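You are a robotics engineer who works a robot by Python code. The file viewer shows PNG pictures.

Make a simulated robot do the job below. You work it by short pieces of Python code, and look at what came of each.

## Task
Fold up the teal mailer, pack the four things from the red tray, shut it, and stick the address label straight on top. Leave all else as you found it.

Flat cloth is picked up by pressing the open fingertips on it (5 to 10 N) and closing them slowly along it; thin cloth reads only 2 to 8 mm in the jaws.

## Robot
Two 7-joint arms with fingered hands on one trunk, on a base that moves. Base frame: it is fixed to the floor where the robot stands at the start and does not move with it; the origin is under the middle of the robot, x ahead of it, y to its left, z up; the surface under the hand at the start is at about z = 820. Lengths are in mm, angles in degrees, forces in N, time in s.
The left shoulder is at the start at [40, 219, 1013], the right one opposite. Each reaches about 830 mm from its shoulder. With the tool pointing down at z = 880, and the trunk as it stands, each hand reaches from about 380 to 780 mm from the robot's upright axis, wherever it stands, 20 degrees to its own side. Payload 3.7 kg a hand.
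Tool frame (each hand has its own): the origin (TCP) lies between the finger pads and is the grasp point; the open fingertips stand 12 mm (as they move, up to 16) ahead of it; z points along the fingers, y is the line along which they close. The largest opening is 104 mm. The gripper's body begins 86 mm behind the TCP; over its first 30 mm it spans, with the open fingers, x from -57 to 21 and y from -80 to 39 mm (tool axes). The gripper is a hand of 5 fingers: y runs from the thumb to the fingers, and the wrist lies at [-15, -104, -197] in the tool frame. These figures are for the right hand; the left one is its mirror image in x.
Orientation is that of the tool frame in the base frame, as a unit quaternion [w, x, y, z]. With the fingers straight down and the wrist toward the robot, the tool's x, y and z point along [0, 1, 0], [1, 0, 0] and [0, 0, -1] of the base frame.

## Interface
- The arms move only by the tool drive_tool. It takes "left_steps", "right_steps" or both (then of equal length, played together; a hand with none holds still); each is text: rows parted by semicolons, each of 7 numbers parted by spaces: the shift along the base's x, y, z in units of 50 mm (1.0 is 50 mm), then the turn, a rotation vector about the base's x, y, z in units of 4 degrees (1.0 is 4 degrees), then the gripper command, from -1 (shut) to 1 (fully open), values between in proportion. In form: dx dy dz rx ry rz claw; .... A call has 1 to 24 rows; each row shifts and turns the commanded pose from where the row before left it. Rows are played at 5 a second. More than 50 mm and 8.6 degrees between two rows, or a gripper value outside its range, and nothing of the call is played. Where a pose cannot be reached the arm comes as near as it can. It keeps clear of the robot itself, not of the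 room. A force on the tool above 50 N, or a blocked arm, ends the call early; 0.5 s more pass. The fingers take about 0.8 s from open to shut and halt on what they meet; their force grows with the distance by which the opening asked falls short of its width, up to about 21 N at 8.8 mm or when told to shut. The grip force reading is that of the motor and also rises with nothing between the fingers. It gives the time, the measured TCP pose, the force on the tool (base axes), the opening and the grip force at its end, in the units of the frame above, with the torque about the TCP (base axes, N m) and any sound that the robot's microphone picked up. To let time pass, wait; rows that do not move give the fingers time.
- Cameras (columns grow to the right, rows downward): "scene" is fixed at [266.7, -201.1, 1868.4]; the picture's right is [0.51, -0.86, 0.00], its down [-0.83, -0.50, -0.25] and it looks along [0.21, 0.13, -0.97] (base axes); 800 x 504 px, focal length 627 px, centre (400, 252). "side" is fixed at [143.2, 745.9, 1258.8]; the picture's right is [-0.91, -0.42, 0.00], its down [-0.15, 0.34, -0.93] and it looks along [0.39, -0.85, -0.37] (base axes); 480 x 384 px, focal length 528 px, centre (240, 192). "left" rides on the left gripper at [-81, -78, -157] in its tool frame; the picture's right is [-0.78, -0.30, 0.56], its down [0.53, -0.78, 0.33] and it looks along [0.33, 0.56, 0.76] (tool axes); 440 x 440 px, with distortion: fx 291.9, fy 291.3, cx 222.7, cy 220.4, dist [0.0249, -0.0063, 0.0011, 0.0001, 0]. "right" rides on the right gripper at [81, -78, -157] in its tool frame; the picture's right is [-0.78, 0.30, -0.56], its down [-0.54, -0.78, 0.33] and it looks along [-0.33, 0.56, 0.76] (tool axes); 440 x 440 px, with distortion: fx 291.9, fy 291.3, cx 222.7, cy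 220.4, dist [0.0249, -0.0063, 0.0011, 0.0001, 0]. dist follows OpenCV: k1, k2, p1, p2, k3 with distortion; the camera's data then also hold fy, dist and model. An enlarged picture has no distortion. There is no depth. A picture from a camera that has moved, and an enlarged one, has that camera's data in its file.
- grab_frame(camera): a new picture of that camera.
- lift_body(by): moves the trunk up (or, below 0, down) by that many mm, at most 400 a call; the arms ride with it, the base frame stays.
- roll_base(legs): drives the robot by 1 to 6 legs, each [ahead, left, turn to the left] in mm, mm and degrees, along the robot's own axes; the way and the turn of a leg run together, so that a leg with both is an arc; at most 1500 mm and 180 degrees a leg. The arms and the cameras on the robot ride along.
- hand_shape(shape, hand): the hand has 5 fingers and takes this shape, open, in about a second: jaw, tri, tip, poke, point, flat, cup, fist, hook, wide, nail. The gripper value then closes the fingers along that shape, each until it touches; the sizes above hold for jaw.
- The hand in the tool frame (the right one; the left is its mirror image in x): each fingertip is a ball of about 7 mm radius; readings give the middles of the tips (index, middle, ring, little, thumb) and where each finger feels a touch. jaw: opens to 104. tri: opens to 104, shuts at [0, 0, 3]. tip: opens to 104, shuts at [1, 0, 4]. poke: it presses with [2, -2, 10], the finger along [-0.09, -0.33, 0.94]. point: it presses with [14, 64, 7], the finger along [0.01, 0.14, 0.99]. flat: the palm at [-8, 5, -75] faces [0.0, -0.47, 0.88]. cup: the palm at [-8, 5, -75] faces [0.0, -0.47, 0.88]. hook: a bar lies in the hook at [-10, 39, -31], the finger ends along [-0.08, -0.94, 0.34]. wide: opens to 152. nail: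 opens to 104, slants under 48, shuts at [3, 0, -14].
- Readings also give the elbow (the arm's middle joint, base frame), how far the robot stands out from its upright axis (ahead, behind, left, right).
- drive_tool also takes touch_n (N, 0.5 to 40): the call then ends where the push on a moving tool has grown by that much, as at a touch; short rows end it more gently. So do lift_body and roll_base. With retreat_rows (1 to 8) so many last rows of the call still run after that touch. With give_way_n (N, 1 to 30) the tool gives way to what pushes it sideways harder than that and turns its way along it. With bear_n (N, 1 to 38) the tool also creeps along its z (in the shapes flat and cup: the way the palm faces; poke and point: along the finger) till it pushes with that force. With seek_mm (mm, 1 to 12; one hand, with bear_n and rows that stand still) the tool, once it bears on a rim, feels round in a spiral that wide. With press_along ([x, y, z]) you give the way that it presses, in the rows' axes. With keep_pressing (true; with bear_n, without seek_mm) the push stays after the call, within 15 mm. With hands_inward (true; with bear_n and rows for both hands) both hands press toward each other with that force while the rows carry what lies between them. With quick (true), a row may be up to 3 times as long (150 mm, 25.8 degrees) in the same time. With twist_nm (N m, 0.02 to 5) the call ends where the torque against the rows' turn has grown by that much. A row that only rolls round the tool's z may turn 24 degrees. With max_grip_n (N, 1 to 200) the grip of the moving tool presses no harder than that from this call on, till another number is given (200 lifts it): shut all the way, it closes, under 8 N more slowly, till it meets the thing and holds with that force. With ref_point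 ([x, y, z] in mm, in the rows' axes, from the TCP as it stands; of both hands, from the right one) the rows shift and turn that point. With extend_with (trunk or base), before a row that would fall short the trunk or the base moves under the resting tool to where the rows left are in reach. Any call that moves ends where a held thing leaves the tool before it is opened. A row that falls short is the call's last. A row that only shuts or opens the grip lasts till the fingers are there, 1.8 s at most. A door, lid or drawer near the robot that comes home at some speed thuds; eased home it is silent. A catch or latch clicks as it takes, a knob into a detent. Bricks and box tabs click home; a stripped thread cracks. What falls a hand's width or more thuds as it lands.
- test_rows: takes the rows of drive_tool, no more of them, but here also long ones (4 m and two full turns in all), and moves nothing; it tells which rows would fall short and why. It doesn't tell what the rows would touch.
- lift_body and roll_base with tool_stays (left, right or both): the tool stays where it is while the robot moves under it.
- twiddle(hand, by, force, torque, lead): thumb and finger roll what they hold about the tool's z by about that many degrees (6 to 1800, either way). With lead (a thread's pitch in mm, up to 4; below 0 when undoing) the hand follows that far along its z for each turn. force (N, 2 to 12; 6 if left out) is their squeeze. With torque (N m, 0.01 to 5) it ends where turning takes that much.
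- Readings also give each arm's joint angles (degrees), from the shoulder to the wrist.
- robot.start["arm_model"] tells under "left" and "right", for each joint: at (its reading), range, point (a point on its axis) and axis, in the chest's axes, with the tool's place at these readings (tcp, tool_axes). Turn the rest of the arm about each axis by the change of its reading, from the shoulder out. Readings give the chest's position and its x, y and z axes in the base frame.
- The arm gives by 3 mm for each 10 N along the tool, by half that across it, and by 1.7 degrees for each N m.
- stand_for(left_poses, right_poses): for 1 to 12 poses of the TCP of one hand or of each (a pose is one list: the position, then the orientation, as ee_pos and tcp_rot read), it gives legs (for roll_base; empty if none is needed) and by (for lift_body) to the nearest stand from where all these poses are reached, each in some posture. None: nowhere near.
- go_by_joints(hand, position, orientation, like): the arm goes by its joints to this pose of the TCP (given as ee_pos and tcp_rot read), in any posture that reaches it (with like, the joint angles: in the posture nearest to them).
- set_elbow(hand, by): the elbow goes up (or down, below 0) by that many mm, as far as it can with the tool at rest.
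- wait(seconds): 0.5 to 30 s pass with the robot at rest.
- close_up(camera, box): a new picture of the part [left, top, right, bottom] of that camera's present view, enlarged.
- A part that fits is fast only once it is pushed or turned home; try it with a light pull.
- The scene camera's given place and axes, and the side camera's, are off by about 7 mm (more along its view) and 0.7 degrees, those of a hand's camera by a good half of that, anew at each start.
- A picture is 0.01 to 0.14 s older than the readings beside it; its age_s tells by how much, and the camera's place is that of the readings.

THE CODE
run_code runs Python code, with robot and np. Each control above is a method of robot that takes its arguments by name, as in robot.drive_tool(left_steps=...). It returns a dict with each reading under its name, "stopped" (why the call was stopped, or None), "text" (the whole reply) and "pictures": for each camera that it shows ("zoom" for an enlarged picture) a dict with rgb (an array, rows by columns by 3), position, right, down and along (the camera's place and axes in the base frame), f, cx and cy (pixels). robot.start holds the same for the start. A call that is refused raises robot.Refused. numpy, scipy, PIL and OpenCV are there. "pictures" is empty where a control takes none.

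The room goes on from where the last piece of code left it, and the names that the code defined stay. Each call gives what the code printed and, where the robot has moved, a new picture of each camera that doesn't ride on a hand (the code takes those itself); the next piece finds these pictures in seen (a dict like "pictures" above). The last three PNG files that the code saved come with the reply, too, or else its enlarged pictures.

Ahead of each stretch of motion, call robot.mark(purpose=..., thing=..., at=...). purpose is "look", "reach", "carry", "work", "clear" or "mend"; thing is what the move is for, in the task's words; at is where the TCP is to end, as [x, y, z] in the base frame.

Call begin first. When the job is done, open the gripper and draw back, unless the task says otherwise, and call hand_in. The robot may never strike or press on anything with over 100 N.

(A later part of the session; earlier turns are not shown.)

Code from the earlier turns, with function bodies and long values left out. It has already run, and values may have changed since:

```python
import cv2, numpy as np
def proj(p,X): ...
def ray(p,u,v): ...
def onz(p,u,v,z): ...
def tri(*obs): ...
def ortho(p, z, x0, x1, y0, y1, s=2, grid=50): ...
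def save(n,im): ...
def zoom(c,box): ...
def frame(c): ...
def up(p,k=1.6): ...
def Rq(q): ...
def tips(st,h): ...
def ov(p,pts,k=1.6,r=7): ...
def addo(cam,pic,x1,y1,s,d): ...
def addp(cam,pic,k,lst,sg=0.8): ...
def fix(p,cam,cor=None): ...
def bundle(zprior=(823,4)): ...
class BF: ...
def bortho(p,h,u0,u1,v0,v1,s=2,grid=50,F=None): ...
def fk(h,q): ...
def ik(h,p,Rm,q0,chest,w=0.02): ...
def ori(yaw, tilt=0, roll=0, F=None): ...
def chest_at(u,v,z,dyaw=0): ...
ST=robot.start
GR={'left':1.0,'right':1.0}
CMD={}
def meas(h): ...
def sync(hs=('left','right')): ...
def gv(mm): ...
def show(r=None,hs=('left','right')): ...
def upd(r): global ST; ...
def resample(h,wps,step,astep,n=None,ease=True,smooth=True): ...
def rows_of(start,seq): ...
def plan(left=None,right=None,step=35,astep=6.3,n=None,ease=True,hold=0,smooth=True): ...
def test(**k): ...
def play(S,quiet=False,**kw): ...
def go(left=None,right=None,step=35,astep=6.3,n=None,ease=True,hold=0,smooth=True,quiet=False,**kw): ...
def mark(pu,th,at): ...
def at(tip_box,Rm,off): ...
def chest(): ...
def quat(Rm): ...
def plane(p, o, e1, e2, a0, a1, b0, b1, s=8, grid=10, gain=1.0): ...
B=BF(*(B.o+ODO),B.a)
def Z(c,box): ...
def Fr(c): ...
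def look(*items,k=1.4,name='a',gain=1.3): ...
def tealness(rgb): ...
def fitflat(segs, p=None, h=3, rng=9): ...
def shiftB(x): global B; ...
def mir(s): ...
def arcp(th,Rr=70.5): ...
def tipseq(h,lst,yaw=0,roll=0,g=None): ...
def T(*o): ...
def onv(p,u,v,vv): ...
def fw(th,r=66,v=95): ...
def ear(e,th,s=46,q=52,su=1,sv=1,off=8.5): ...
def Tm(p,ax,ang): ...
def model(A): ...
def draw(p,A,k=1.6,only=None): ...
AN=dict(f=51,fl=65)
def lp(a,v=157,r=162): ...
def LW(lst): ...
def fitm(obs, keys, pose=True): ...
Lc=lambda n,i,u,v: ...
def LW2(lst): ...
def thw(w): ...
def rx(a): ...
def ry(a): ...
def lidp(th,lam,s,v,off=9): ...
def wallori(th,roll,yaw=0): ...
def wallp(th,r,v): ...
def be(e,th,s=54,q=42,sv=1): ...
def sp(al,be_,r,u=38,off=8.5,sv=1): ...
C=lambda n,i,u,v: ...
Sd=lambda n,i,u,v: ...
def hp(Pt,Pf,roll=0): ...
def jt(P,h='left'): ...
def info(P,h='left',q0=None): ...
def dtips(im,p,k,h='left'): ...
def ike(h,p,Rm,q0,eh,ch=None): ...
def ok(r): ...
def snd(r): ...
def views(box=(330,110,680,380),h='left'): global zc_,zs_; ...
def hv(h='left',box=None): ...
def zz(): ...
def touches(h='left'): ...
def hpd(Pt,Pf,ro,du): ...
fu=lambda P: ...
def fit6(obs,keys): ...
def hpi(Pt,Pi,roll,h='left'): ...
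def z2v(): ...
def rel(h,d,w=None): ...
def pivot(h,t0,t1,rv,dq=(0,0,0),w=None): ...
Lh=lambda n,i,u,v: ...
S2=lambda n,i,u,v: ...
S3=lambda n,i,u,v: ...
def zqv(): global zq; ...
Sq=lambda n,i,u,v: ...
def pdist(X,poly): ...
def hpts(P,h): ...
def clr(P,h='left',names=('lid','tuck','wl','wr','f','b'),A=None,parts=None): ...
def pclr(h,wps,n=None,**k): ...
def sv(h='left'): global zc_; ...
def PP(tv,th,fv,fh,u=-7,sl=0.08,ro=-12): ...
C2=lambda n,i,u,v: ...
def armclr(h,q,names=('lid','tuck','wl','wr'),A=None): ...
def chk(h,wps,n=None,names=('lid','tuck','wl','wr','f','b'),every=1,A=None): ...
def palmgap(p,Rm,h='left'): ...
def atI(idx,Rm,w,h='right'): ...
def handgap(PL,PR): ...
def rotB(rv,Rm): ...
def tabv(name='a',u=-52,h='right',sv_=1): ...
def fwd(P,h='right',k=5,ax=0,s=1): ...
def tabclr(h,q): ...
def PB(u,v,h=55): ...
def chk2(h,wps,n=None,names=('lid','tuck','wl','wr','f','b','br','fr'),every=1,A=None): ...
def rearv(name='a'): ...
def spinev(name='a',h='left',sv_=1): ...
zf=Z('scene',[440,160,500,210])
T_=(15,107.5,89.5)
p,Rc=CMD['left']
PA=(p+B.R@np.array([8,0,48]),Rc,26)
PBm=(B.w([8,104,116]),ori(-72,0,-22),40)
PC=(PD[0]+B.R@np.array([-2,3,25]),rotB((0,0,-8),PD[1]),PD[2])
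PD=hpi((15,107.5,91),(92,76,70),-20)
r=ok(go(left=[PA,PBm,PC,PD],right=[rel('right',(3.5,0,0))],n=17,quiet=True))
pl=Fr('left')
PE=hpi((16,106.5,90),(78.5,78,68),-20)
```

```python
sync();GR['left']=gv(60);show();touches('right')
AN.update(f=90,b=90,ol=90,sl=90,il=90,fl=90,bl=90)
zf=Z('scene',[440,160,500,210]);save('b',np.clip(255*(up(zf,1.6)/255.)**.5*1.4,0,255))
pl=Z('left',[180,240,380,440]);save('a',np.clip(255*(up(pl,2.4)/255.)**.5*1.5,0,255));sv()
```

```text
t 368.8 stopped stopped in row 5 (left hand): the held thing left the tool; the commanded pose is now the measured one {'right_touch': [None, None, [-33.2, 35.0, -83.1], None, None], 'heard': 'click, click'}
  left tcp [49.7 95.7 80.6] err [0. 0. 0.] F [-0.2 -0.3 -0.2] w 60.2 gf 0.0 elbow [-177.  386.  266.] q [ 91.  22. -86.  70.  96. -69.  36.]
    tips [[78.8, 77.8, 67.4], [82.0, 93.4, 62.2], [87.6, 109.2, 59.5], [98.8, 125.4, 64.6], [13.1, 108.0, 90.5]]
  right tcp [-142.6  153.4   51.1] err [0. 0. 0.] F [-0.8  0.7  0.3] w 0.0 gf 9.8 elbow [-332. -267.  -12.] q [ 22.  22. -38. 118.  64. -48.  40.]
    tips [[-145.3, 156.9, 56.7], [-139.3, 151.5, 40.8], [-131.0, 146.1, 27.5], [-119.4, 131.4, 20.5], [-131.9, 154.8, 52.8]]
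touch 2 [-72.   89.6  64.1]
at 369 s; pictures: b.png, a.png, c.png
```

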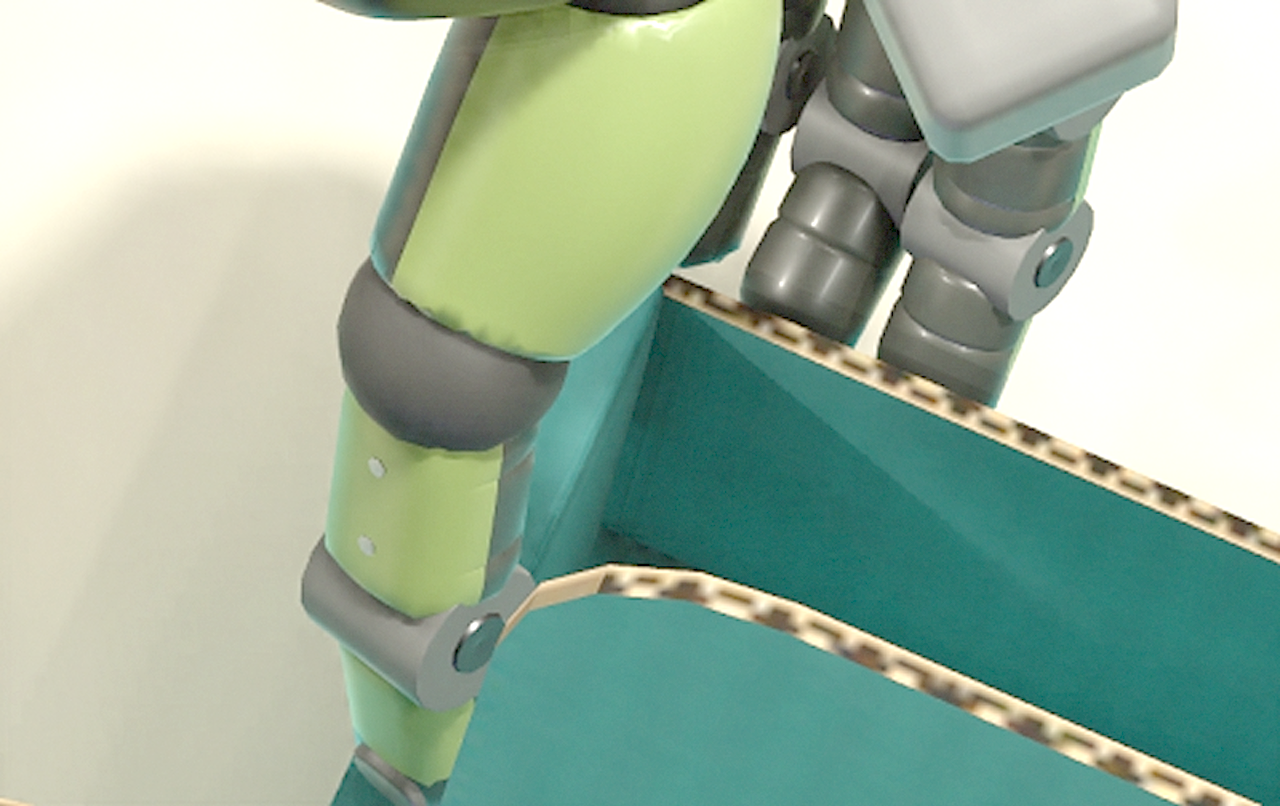

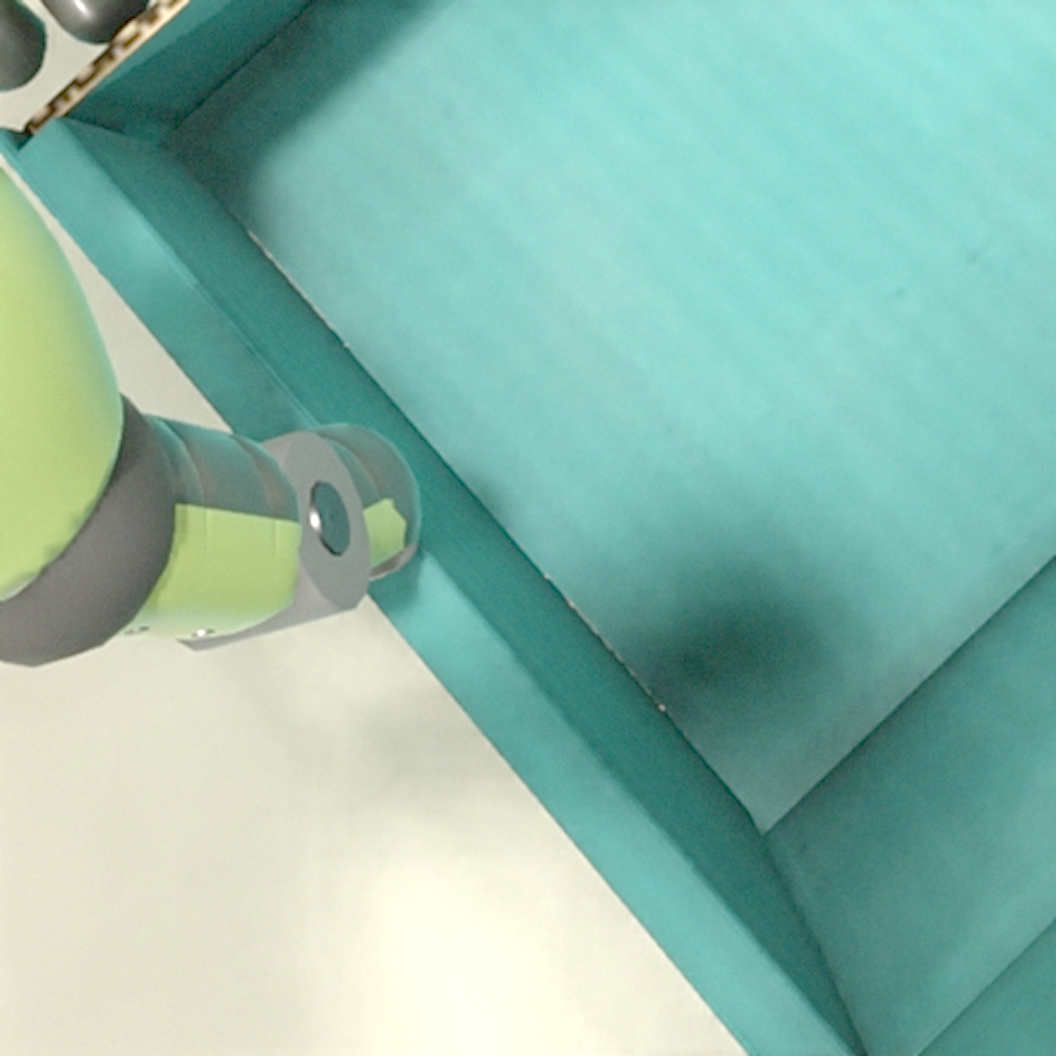

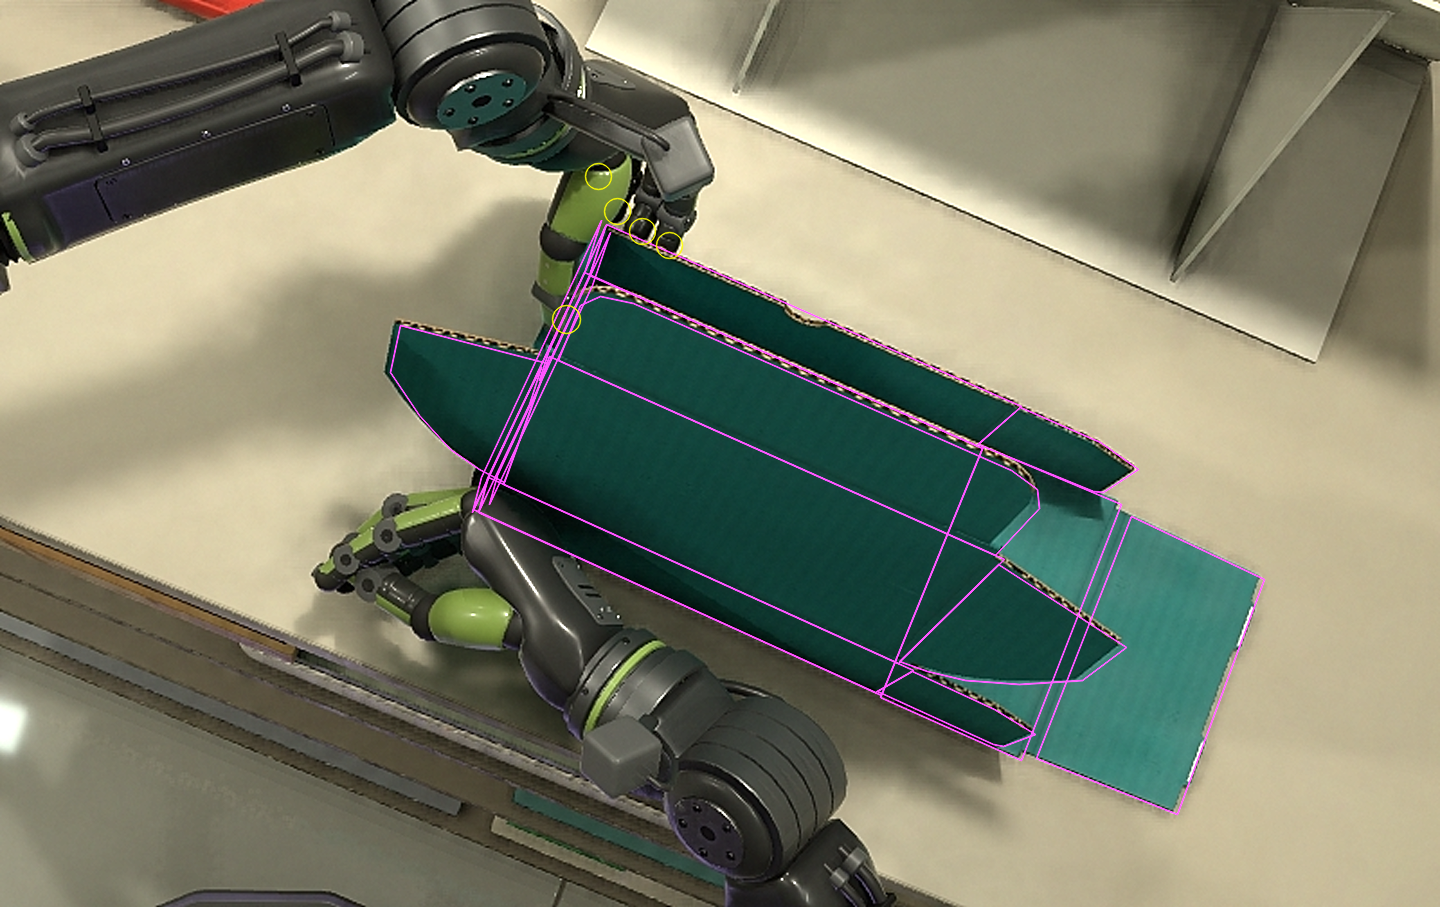

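```python
shiftB([0,1,0]);AN['lid']=10.5
def allpts(P,h):
    H=hpts(P,h);return np.vstack([H[n][0] for n in H]),np.concatenate([H[n][1] for n in H])
def forced(P,h,key,panel,rng,A=None):
    X,r_=allpts(P,h);last=None
    for e in rng:
        M=model(dict(A or AN,**{key:e}))[panel]
        if (pdist(X,M)-r_-1.5).min()<0: last=e
    return last
Re=wallori(90,55,14)
def PE_(u,v,h=52,R=None): return atI((u,v,h),Re if R is None else R,0)
wb=[PB(0,0,0)]  # dummy
p,Rc=CMD['right']
w1=[(p+B.R@np.array([-10,-60,6]),Rc,0),(p+B.R@np.array([-8,-200,6]),ori(42,12,60),0),PE_(-118,-150,54,ori(25,5,57)),PE_(-88,-166),PE_(-52,-160),PE_(-22,-135),PE_(-12,-112),PE_(-14,-97)]
S=plan(right=w1)['right'];q=np.array(ST['right_joint angles'])
for i,(p_,R_,g) in enumerate(S):
    P=(p_,R_,0);q,e_,pts=ik('right',p_,R_,q,chest())
    print(i,jt(P,'right')[0].round(0),'ear',forced(P,'right','br','br',range(0,135,3)),clr(P,'right',names=('lid','wr','b','fr','or','ir'))[:2],armclr('right',q),q.round(0).astype(int).tolist(),'e%.0f'%e_)
```

```text
0 [-144.  139.   59.] ear None [(-1, 'fing', 'b'), (3, 'palm', 'b')] ((53, 'lid'), [-335, -326, -7]) [21, 26, -36, 121, 67, -48, 39] e0
1 [-148.  117.   61.] ear None [(2, 'fing', 'b'), (7, 'palm', 'b')] ((57, 'lid'), [-345, -345, -1]) [19, 30, -34, 123, 71, -48, 38] e0
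2 [-150.   93.   62.] ear None [(4, 'fing', 'b'), (9, 'palm', 'b')] ((60, 'wr'), [-356, -365, 7]) [17, 34, -31, 124, 76, -48, 35] e0
3 [-152.   67.   62.] ear None [(5, 'fing', 'b'), (9, 'palm', 'b')] ((59, 'wr'), [-365, -384, 17]) [16, 38, -28, 124, 83, -49, 30] e0
4 [-152.   38.   62.] ear None [(4, 'fing', 'b'), (9, 'palm', 'b')] ((61, 'wr'), [-376, -401, 27]) [14, 41, -24, 124, 90, -51, 25] e0
5 [-151.    8.   61.] ear None [(2, 'fing', 'b'), (7, 'palm', 'b')] ((67, 'wr'), [-387, -416, 38]) [12, 45, -19, 122, 97, -53, 20] e0
6 [-149.  -25.   61.] ear None [(-1, 'fing', 'b'), (3, 'palm', 'b')] ((78, 'wr'), [-398, -429, 48]) [10, 48, -14, 120, 103, -57, 15] e0
7 [-146.  -59.   61.] ear 6 [(2, 'fing', 'b'), (12, 'palm', 'wr')] ((102, 'wr'), [-413, -442, 60]) [6, 51, -8, 119, 108, -59, 12] e0
8 [-139.  -97.   59.] ear 3 [(15, 'fing', 'b'), (18, 'fing', 'table')] ((132, 'wr'), [-432, -454, 73]) [0, 54, -1, 117, 111, -60, 9] e0
9 [-129. -131.   56.] ear 3 [(16, 'fing', 'table'), (20, 'fing', 'wr')] ((159, 'wr'), [-443, -461, 82]) [-3, 56, 4, 114, 113, -61, 7] e0
10 [-116. -152.   54.] ear 3 [(15, 'fing', 'table'), (20, 'fing', 'ir')] ((172, 'wr'), [-445, -465, 88]) [-4, 57, 6, 112, 112, -61, 8] e0
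11 [ -94. -165.   52.] ear 3 [(13, 'fing', 'ir'), (14, 'fing', 'table')] ((174, 'wr'), [-440, -470, 97]) [-2, 59, 5, 111, 109, -58, 13] e0
12 [ -67. -164.   52.] ear 24 [(7, 'fing', 'ir'), (12, 'fing', 'or')] ((162, 'wr'), [-416, -465, 92]) [6, 58, -1, 107, 106, -59, 15] e0
13 [ -43. -156.   52.] ear 45 [(7, 'fing', 'ir'), (9, 'fing', 'or')] ((146, 'wr'), [-390, -455, 84]) [14, 55, -7, 102, 104, -61, 16] e0
14 [ -24. -138.   52.] ear 66 [(8, 'fing', 'or'), (14, 'fing', 'table')] ((126, 'wr'), [-368, -444, 78]) [19, 52, -11, 100, 100, -61, 18] e0
15 [ -13. -119.   52.] ear 90 [(9, 'fing', 'or'), (14, 'fing', 'table')] ((104, 'wr'), [-352, -434, 72]) [23, 49, -14, 100, 97, -60, 20] e0
16 [-14. -97.  52.] ear 111 [(10, 'fing', 'or'), (14, 'fing', 'table')] ((83, 'wr'), [-346, -428, 68]) [24, 48, -16, 102, 94, -59, 24] e0
at 369 s; pictures: none, as the robot has not moved
```

```python
w1=[(p+B.R@np.array([-14,-60,8]),Rc,0),(p+B.R@np.array([-16,-200,10]),ori(42,12,60),0),PE_(-118,-150,59,ori(25,5,57)),PE_(-88,-164,58)]
w2=[PE_(-52,-160,58),PE_(-24,-136,58),PE_(-13,-112,58),PE_(-16,-95,58)]
PF=hpi((15,109,74),(83,79,54),-20)
robot.mark(purpose='reach',thing='back right ear of the teal mailer',at=w1[-1][0].round(0).tolist())
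S=plan(right=w1,n=12);S['left']=plan(left=[PF],n=6,hold=6)['left']
r=ok(play(S));touches('left');print(np.array(r['left_torque'])@B.R)
sv('right')
```

```text
t 372.5 stopped None {'left_touch': [None, None, None, None, [4.8, -42.9, 11.5]], 'right_touch': [None, [-8.4, 21.4, -7.5], None, None, None]}
  right tcp [ -91.9 -173.6   54.9] err [ 1.3 -1.7 -0.2] F [-1.4 -0.9 -0.3] w 0.0 gf 10.0 elbow [-433. -449.  120.] q [ -1.  64.   1. 111. 111. -53.  14.]
    tips [[-93.2, -168.6, 59.9], [-90.2, -177.9, 45.0], [-85.0, -187.5, 32.5], [-77.9, -205.6, 27.8], [-81.1, -174.7, 55.7]]
  left tcp [52.  95.  79.1] err [ 1.2 -2.5 13.2] F [ 4.1 -0.8 21.2] w 63.1 gf 0.1 elbow [-182.  390.  262.] q [ 90.  23. -86.  72.  94. -67.  36.]
    tips [[83.3, 76.6, 66.6], [88.1, 91.9, 61.4], [93.3, 107.5, 58.1], [102.8, 123.9, 63.9], [15.1, 107.2, 87.6]]
touch 4 [ 10.1 110.3  79.7]
[ 0.3  0.9 -0. ]
at 372 s; pictures: scene, side, c.png
```

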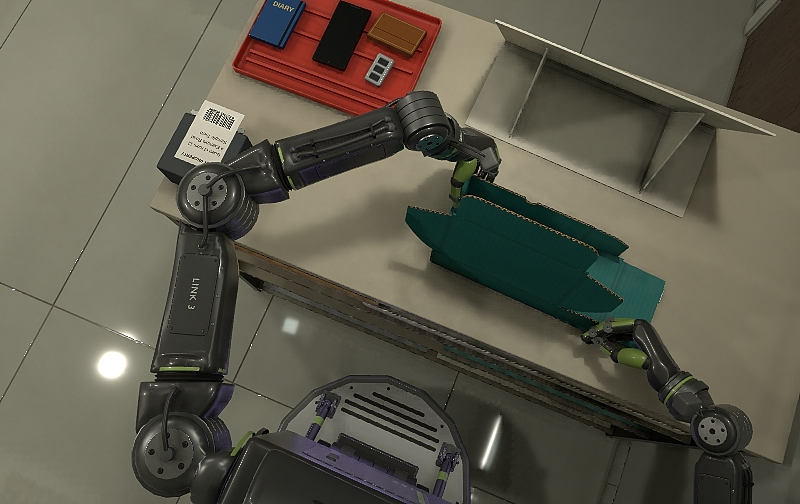

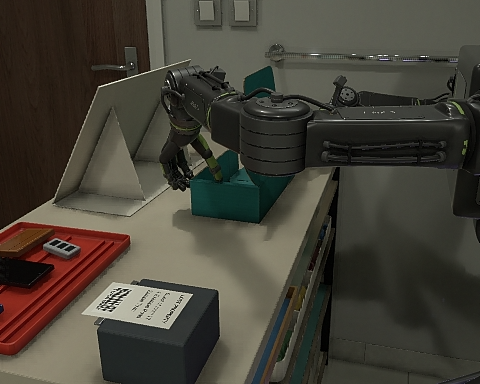

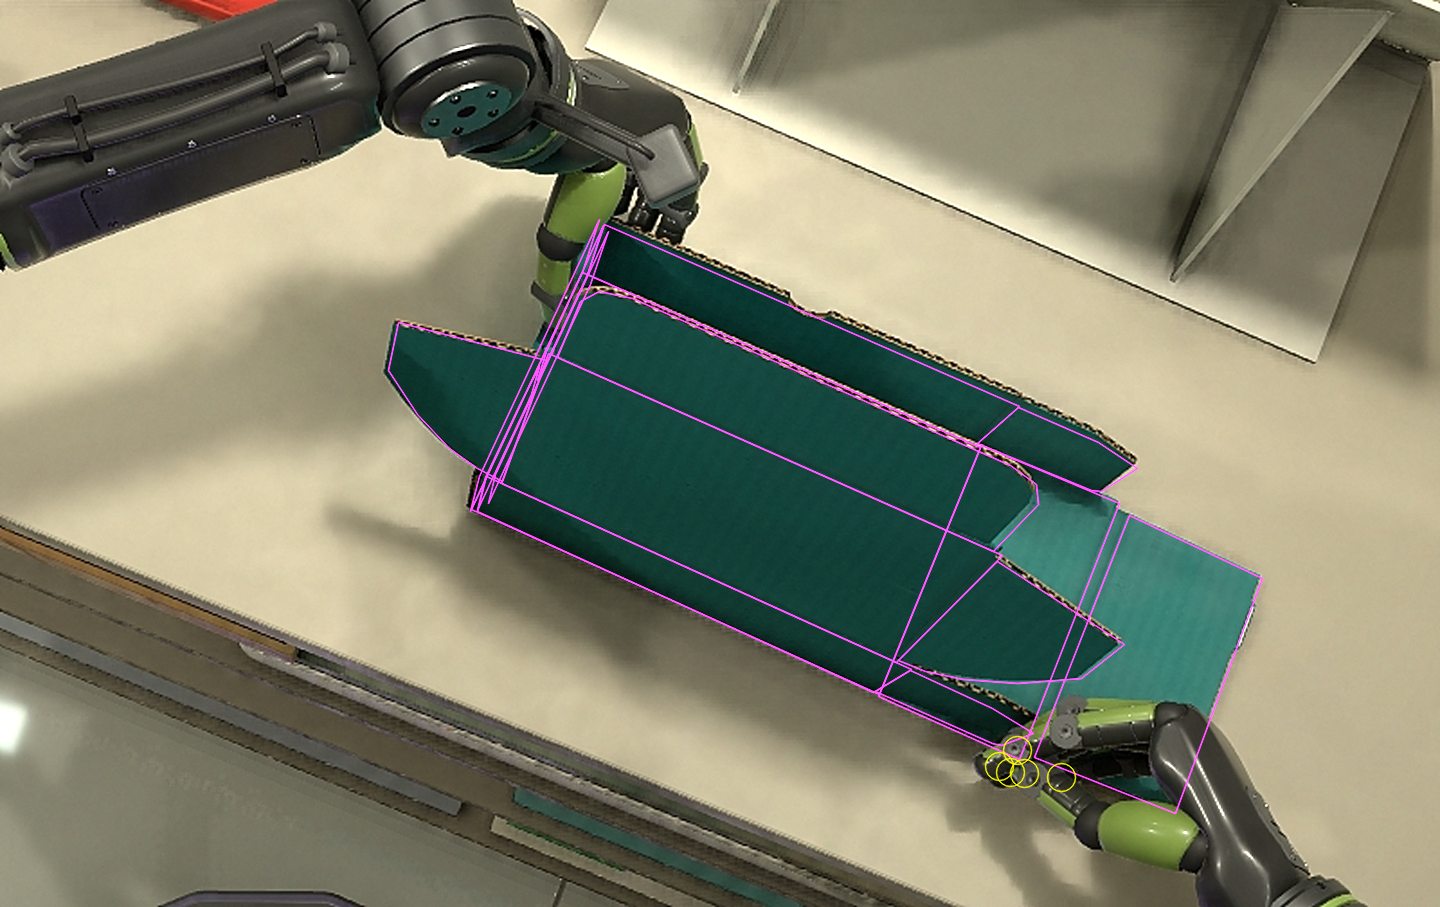

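```python
w2=[PE_(-70,-157,58),PE_(-45,-152,58),PE_(-21,-132,58),PE_(-10,-110,58),PE_(-13,-93,58)]
robot.mark(purpose='work',thing='back right ear of the teal mailer',at=w2[-1][0].round(0).tolist())
r=ok(go(right=w2,left=[rel('left',(0,0.5,-4))],n=9));touches('right');touches('left')
AN['f']=88;AN['br']=112
hv('right');sv('right')
Rl_=ori(55,18,58)
def lidpt(lean,s,v,off=8.5): a=np.radians(lean);return (-71.7+s*np.sin(a)+off*np.cos(a),v,77+s*np.cos(a)-off*np.sin(a))
w3=[PE_(-4,-125,75),atI((-2,-135,130),ori(35,10,57),0),atI(lidpt(17,112,-78),Rl_,0),atI(lidpt(-8,112,-74),Rl_,0),atI(lidpt(-32,112,-74),Rl_,0)]
S=plan(right=w3)['right'];q=np.array(ST['right_joint angles'])
for i,(p_,R_,g) in enumerate(S):
    P=(p_,R_,0);q,e_,pts=ik('right',p_,R_,q,chest())
    f_=forced(P,'right','lid','lid',range(20,-60,-2));ll=10.5 if f_ is None else min(10.5,f_-2)
    print(i,jt(P,'right')[0].round(0),'lid',f_,clr(P,'right',names=('wr','tuck','br','fr'),A=dict(AN,lid=ll,br=90))[:2],armclr('right',q,A=dict(AN,lid=ll)),q.round(0).astype(int).tolist(),'e%.0f'%e_)
```

```text
t 374.7 stopped None {'left_touch': [None, None, None, None, [5.7, -42.7, 11.0]]}
  left tcp [50.5 95.5 78.8] err [-0.4 -2.6 16.9] F [ 4.6 -0.1 26.7] w 63.6 gf 0.0 elbow [-181.  390.  261.] q [ 90.  23. -86.  71.  94. -68.  36.]
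    tips [[81.7, 77.1, 66.1], [86.5, 92.3, 60.9], [91.6, 107.9, 57.6], [101.2, 124.3, 63.4], [12.2, 106.9, 88.2]]
  right tcp [-18.5 -99.9  55.8] err [-0.3  0.9  0.7] F [ 0.4 -0.7 -0.2] w 0.0 gf 10.3 elbow [-339. -399.   83.] q [ 27.  51. -21. 102.  95. -55.  25.]
    tips [[-19.8, -95.0, 60.8], [-16.8, -104.3, 45.9], [-11.5, -113.9, 33.4], [-4.4, -131.9, 28.7], [-7.7, -101.0, 56.6]]
touch 4 [  9.1 111.7  79.7]
0 [  -7. -115.   67.] lid None [(-2, 'fing', 'br'), (3, 'thumb', 'br')] ((100, 'wr'), [-343, -443, 89]) [28, 52, -19, 99, 99, -58, 22] e0
1 [  -4. -127.   79.] lid None [(15, 'fing', 'br'), (16, 'thumb', 'br')] ((113, 'wr'), [-339, -445, 94]) [29, 52, -18, 97, 102, -61, 20] e0
2 [  -2. -131.   96.] lid None [(29, 'fing', 'br'), (29, 'thumb', 'br')] ((124, 'wr'), [-326, -440, 96]) [33, 51, -18, 93, 106, -66, 15] e0
3 [  -2. -135.  118.] lid None [(41, 'thumb', 'wr'), (43, 'fing', 'fr')] ((134, 'wr'), [-310, -434, 101]) [37, 49, -17, 89, 109, -72, 10] e0
4 [  -3. -130.  140.] lid None [(38, 'thumb', 'wr'), (47, 'fing', 'wr')] ((138, 'wr'), [-292, -426, 106]) [42, 47, -18, 85, 112, -77, 8] e0
5 [ -13. -100.  165.] lid None [(26, 'thumb', 'wr'), (33, 'fing', 'wr')] ((116, 'wr'), [-272, -413, 109]) [46, 44, -20, 86, 113, -79, 9] e0
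6 [-29. -78. 181.] lid 16 [(13, 'thumb', 'wr'), (25, 'fing', 'wr')] ((100, 'wr'), [-261, -403, 109]) [47, 41, -21, 87, 115, -81, 9] e0
7 [-54. -76. 187.] lid 2 [(9, 'thumb', 'wr'), (22, 'thumb', 'tuck')] ((99, 'wr'), [-276, -413, 105]) [44, 44, -19, 94, 116, -79, 12] e0
8 [-82. -74. 189.] lid -14 [(13, 'thumb', 'wr'), (25, 'fing', 'wr')] ((101, 'wr'), [-295, -425, 102]) [40, 47, -17, 101, 117, -77, 15] e0
9 [-104.  -73.  185.] lid -26 [(13, 'thumb', 'wr'), (21, 'fing', 'wr')] ((103, 'wr'), [-314, -434, 98]) [36, 49, -14, 106, 118, -75, 16] e0
10 [-124.  -74.  176.] lid -36 [(12, 'thumb', 'wr'), (14, 'fing', 'wr')] ((105, 'wr'), [-333, -442, 94]) [30, 51, -12, 111, 119, -73, 16] e0
at 375 s; pictures: scene, side, a.png, c.png
```

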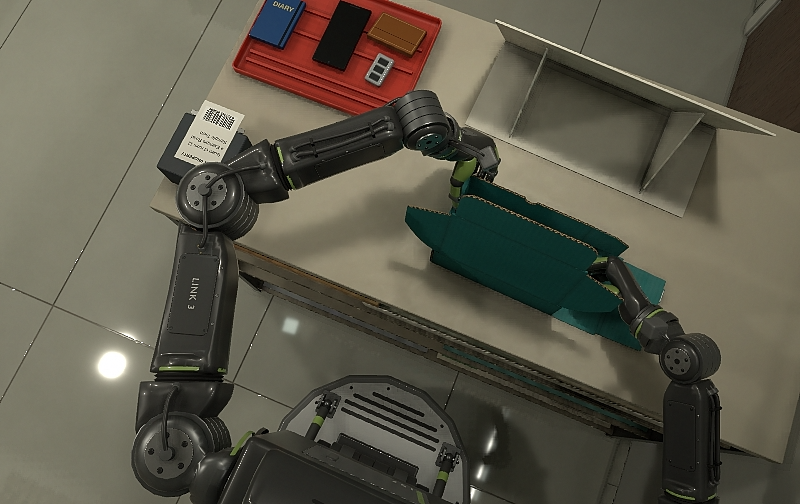

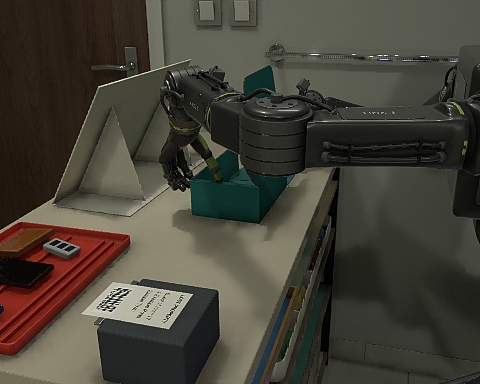

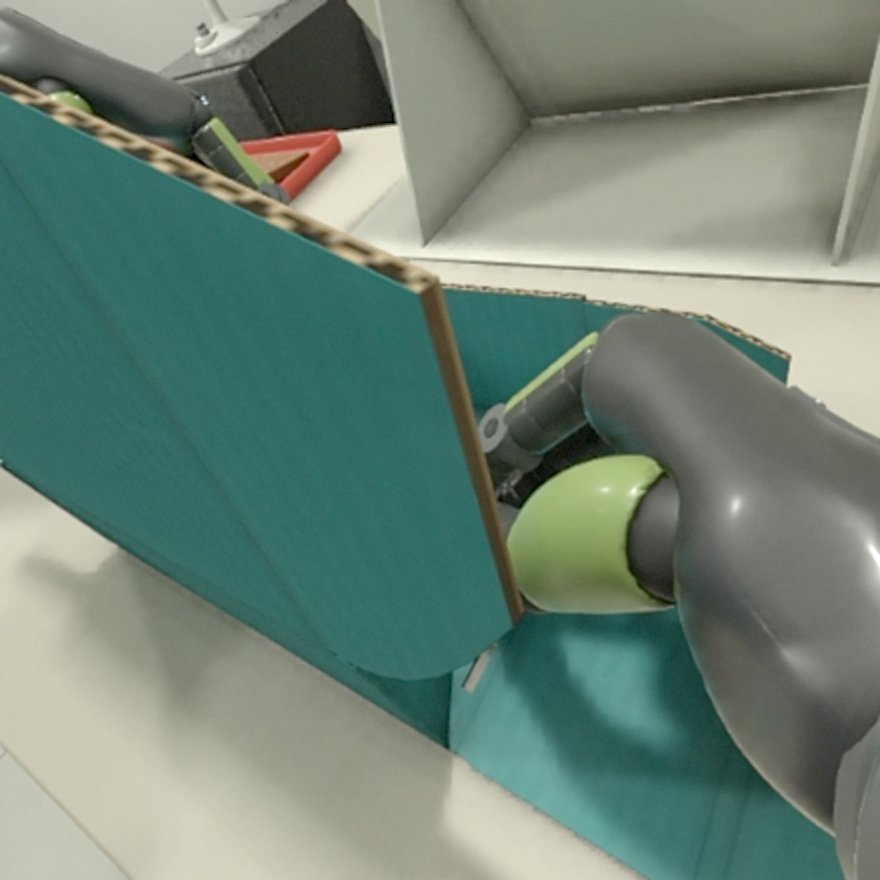

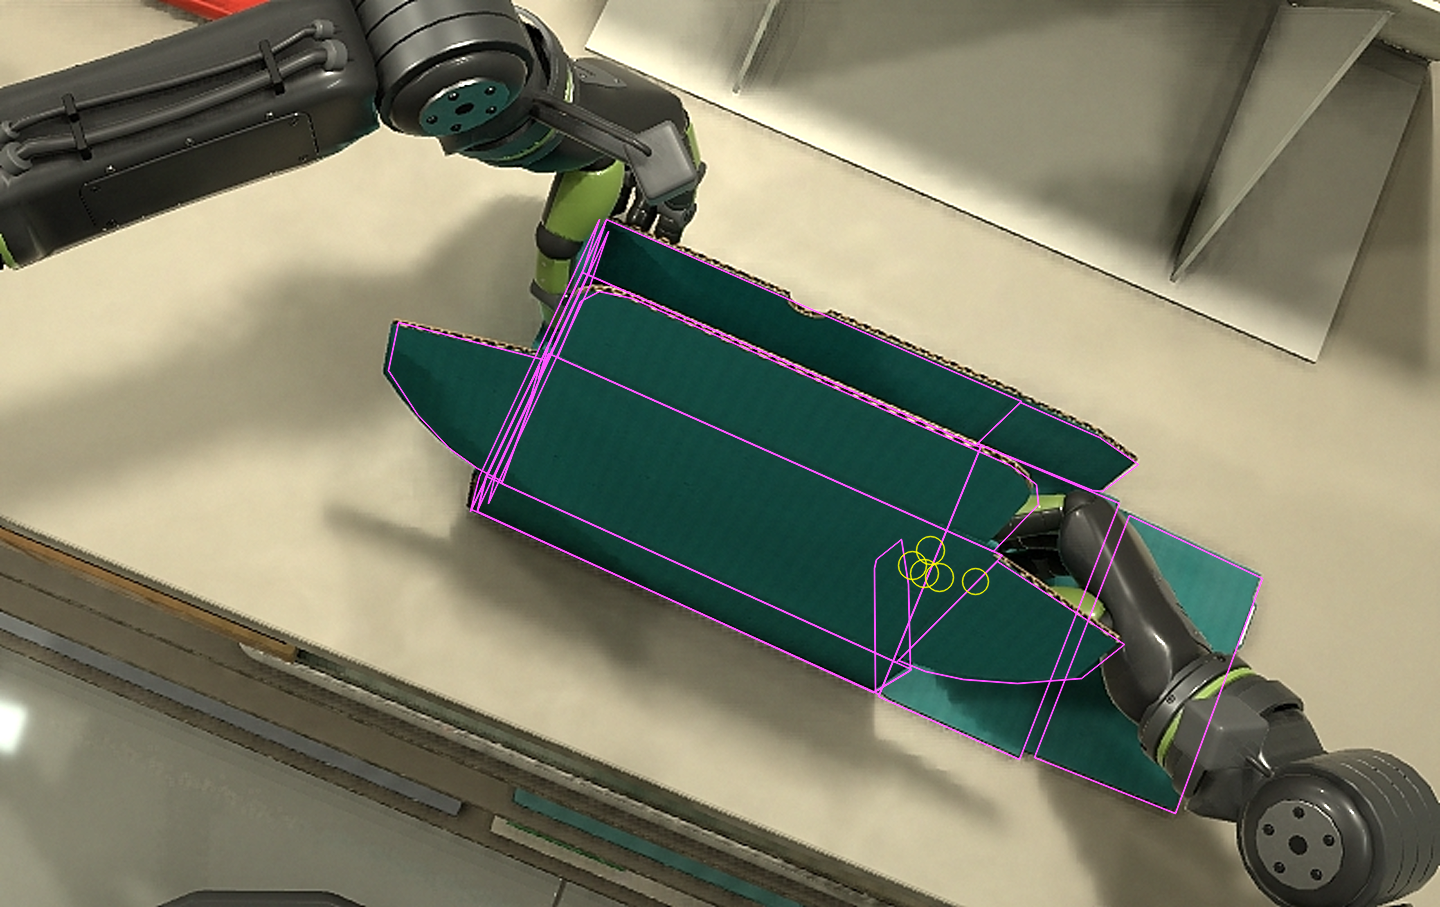

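```python
pl=Fr('left');save('a',dtips(np.clip(draw(pl,AN,2,only=['br','base','f','fr'])*1.4,0,255).astype(np.uint8),pl,2,'right'))
zs=Z('side',[200,120,330,224]);save('b',np.clip(draw(zs,AN,2.2,only=['br','base','f'])*1.8,0,255))
```

```text
at 375 s; pictures: a.png, b.png
```

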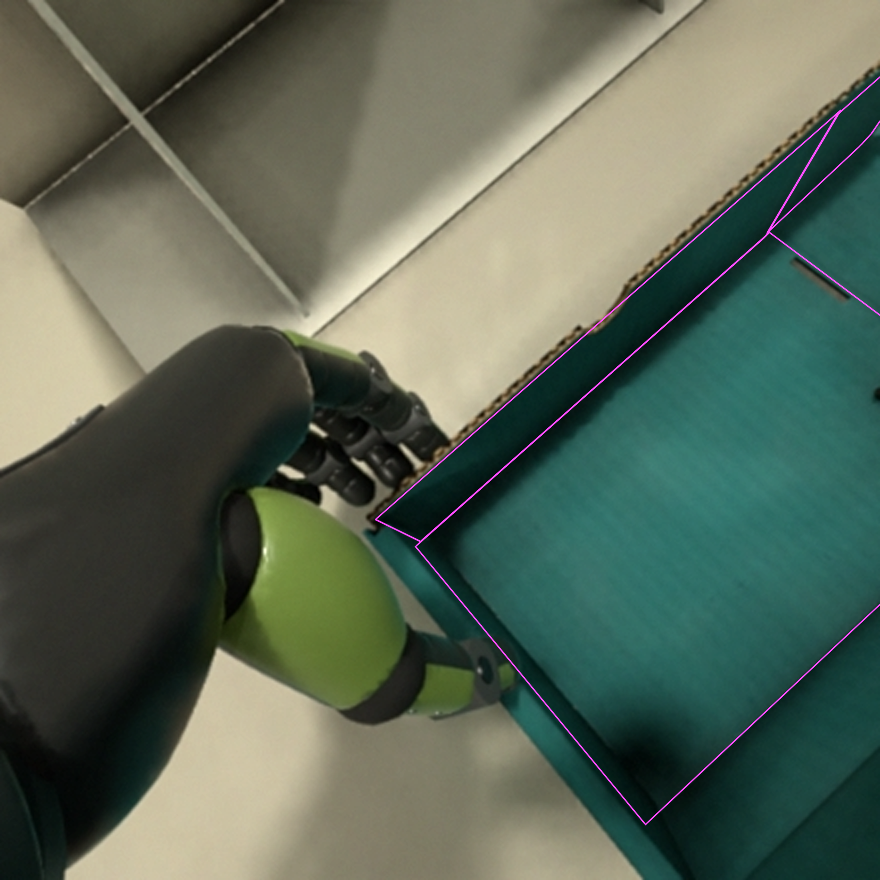

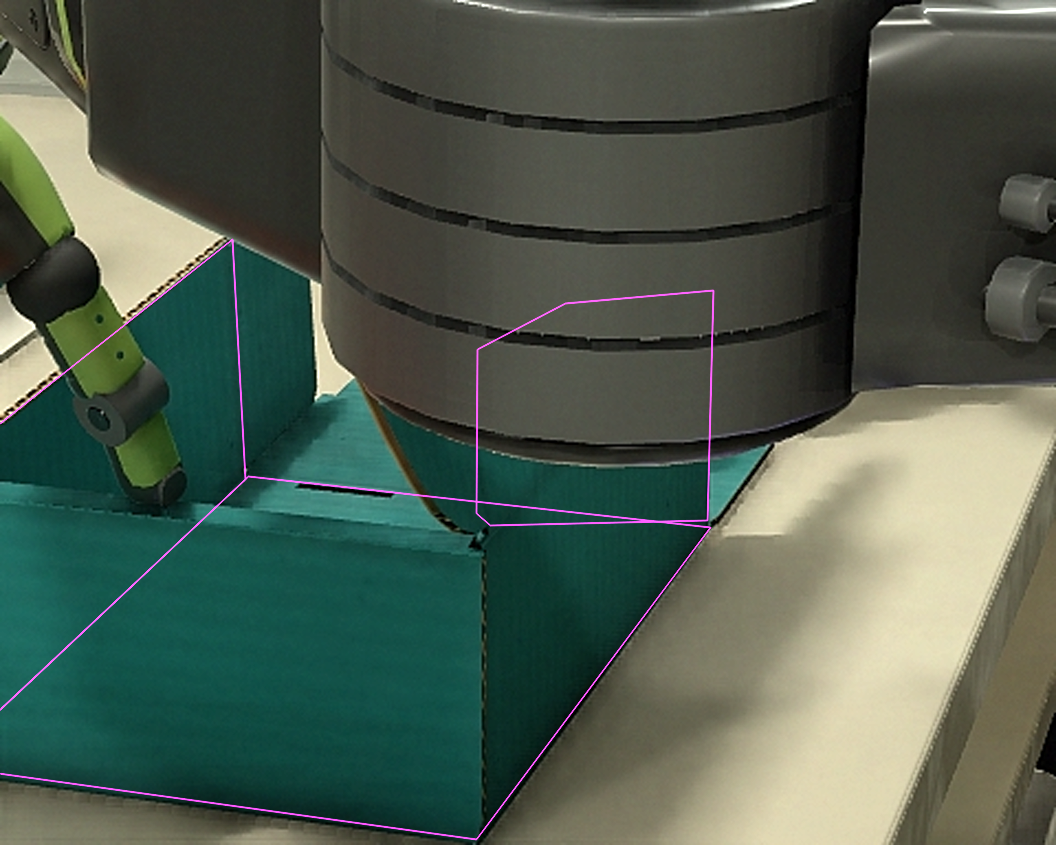

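```python
Rf=wallori(90,55,8)
w4=[atI((-50,-100,178),ori(42,12,58),0),atI((60,-150,140),ori(20,4,56),0),PE_(104,-158,100,Rf),PE_(104,-156,58,Rf)]
w5=[PE_(76,-154,58,Rf),PE_(46,-146,58,Rf),PE_(26,-122,58,Rf),PE_(25,-104,58,Rf),PE_(30,-88,58,Rf)]
sav=CMD['right'];CMD['right']=w3[-1][:2]
S=plan(right=w4+w5)['right'];CMD['right']=sav;q=np.array([30,51,-12,111,119,-73,16.])
for i,(p_,R_,g) in enumerate(S):
    P=(p_,R_,0);q,e_,pts=ik('right',p_,R_,q,chest())
    print(i,jt(P,'right')[0].round(0),'ear',forced(P,'right','fr','fr',range(0,135,3)),clr(P,'right',names=('wr','f','br','or','ir'),A=dict(AN,lid=-12,br=90))[:2],armclr('right',q,A=dict(AN,lid=-10)),q.round(0).astype(int).tolist(),'e%.0f'%e_)
robot.mark(purpose='work',thing='lid of the teal mailer',at=w3[-1][0].round(0).tolist())
r=ok(go(right=w3,n=13));touches('right');show(r,['left']);sv('right')
```

```text
0 [-103.  -81.  178.] ear None [(-10, 'thumb', 'wr'), (0, 'fing', 'wr')] ((99, 'wr'), [-325, -441, 98]) [33, 51, -13, 107, 118, -74, 16] e0
1 [-82. -88. 178.] ear None [(-4, 'thumb', 'wr'), (8, 'fing', 'wr')] ((107, 'wr'), [-316, -439, 103]) [36, 50, -14, 104, 116, -74, 16] e0
2 [-60. -96. 178.] ear None [(13, 'thumb', 'wr'), (24, 'fing', 'wr')] ((117, 'wr'), [-307, -436, 107]) [39, 50, -16, 100, 115, -75, 17] e0
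3 [ -36. -106.  177.] ear None [(36, 'thumb', 'wr'), (47, 'fing', 'wr')] ((126, 'wr'), [-298, -434, 112]) [41, 49, -17, 96, 113, -75, 17] e0
4 [ -11. -119.  172.] ear None [(59, 'thumb', 'wr'), (70, 'fing', 'wr')] ((135, 'wr'), [-291, -432, 116]) [43, 48, -18, 91, 110, -75, 17] e0
5 [  16. -133.  162.] ear None [(77, 'fing', 'f'), (82, 'fing', 'br')] ((143, 'wr'), [-284, -429, 119]) [45, 48, -19, 86, 108, -75, 16] e0
6 [  44. -145.  149.] ear None [(65, 'fing', 'f'), (81, 'thumb', 'f')] ((148, 'wr'), [-277, -425, 121]) [47, 47, -21, 81, 105, -73, 15] e0
7 [  71. -152.  134.] ear None [(57, 'fing', 'f'), (64, 'thumb', 'f')] ((148, 'wr'), [-268, -418, 122]) [49, 45, -22, 77, 102, -71, 15] e0
8 [ 100. -157.  111.] ear None [(53, 'thumb', 'f'), (54, 'fing', 'f')] ((144, 'wr'), [-260, -409, 119]) [50, 43, -24, 72, 98, -68, 15] e0
9 [ 104. -157.   79.] ear None [(42, 'fing', 'table'), (46, 'fing', 'f')] ((140, 'wr'), [-267, -407, 107]) [46, 42, -24, 72, 97, -64, 14] e0
10 [ 102. -156.   58.] ear None [(20, 'fing', 'table'), (33, 'fing', 'or')] ((138, 'wr'), [-272, -404, 98]) [44, 42, -24, 71, 97, -63, 12] e0
11 [  71. -153.   58.] ear 27 [(14, 'fing', 'ir'), (14, 'fing', 'or')] ((137, 'wr'), [-300, -422, 92]) [38, 46, -22, 81, 97, -60, 16] e0
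12 [  46. -146.   58.] ear 51 [(13, 'fing', 'or'), (15, 'fing', 'ir')] ((128, 'wr'), [-321, -433, 90]) [33, 49, -21, 88, 97, -58, 20] e0
13 [  29. -129.   58.] ear 78 [(14, 'fing', 'or'), (20, 'fing', 'table')] ((108, 'wr'), [-333, -438, 88]) [30, 50, -21, 95, 95, -55, 24] e0
14 [  25. -108.   58.] ear 102 [(8, 'thumb', 'br'), (15, 'fing', 'or')] ((87, 'wr'), [-330, -434, 84]) [30, 49, -23, 97, 92, -54, 28] e0
15 [ 30. -88.  58.] ear 129 [(2, 'fing', 'f'), (13, 'thumb', 'br')] ((68, 'wr'), [-320, -425, 80]) [32, 47, -25, 98, 89, -53, 31] e0
t 377.8 stopped None {'left_touch': [None, None, None, None, [6.5, -43.3, 10.8]]}
  right tcp [-126.5  -81.5  171.2] err [-1.6  1.3 -0.8] F [ 1.5 -1.   0.2] w 0.0 gf 5.5 elbow [-331. -405.   98.] q [ 30.  52. -12. 111. 119. -72.  16.]
    tips [[-130.5, -76.6, 176.6], [-122.1, -82.6, 160.8], [-114.6, -90.1, 148.2], [-101.0, -101.5, 142.4], [-116.4, -77.9, 173.3]]
t 377.8 stopped None {'left_touch': [None, None, None, None, [6.5, -43.3, 10.8]]}
  left tcp [51.1 93.9 77.9] err [ 0.3 -4.1 16. ] F [ 1.8 -1.6 26.7] w 62.4 gf 0.0 elbow [-179.  387.  262.] q [ 90.  23. -86.  71.  94. -68.  36.]
    tips [[83.4, 75.3, 65.4], [87.1, 90.8, 60.0], [92.2, 106.4, 56.7], [101.8, 122.8, 62.5], [14.5, 106.7, 86.3]]
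at 378 s; pictures: scene, side, c.png
```

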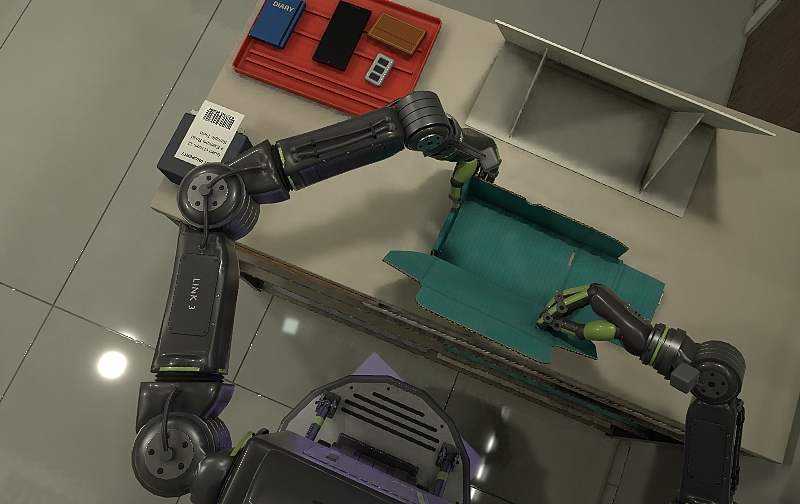

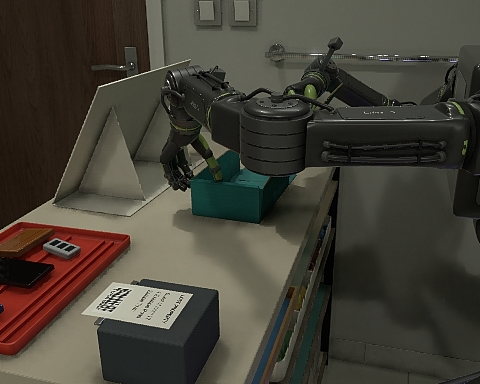

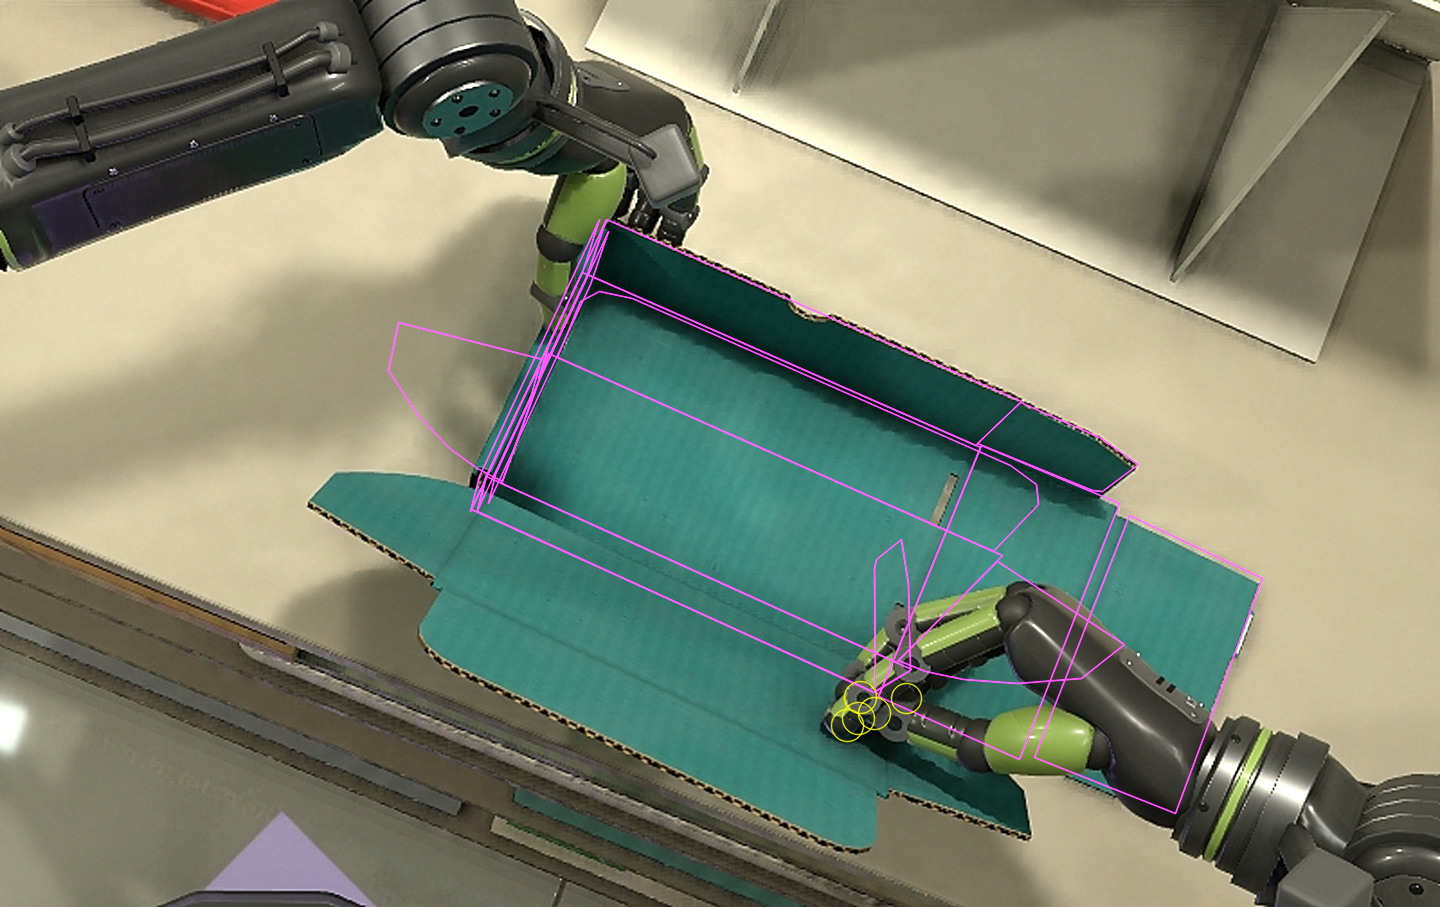

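```python
w4=[atI((-50,-100,178),ori(42,12,58),0),atI((55,-148,140),ori(20,4,56),0),PE_(100,-157,98,Rf),PE_(99,-156,58,Rf)]
w5=[PE_(76,-154,58,Rf),PE_(48,-146,58,Rf),PE_(29,-124,58,Rf),PE_(26,-106,58,Rf),PE_(28,-96,58,Rf)]
robot.mark(purpose='work',thing='front right ear of the teal mailer',at=w5[-1][0].round(0).tolist())
r=ok(go(right=w4+w5,n=18));touches('right');show(r,['left']);AN['lid']=-12;AN['br']=90;AN['fr']=114;sv('right');hv('right')
```

```text
t 382.5 stopped None {'left_touch': [None, None, None, None, [4.2, -43.5, 11.0]]}
  right tcp [  24.  -101.4   54.5] err [ 2.1  1.8 -0.6] F [ 0.7 -0.4  0.6] w 0.0 gf 10.0 elbow [-322. -388.   82.] q [ 32.  48. -25.  97.  91. -53.  29.]
    tips [[22.6, -95.5, 59.2], [24.6, -106.1, 44.4], [29.3, -117.7, 33.1], [35.2, -133.3, 27.5], [33.3, -103.2, 55.5]]
t 382.5 stopped None {'left_touch': [None, None, None, None, [4.2, -43.5, 11.0]]}
  left tcp [49.8 96.6 78.4] err [-1.1 -1.4 16.5] F [ 1.3  0.4 26.3] w 61.5 gf 0.0 elbow [-179.  389.  263.] q [ 90.  23. -86.  71.  95. -68.  36.]
    tips [[82.0, 77.9, 65.9], [85.7, 93.5, 60.4], [90.8, 109.1, 57.1], [100.4, 125.4, 62.8], [13.4, 107.1, 87.4]]
at 383 s; pictures: scene, side, c.png, a.png
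```

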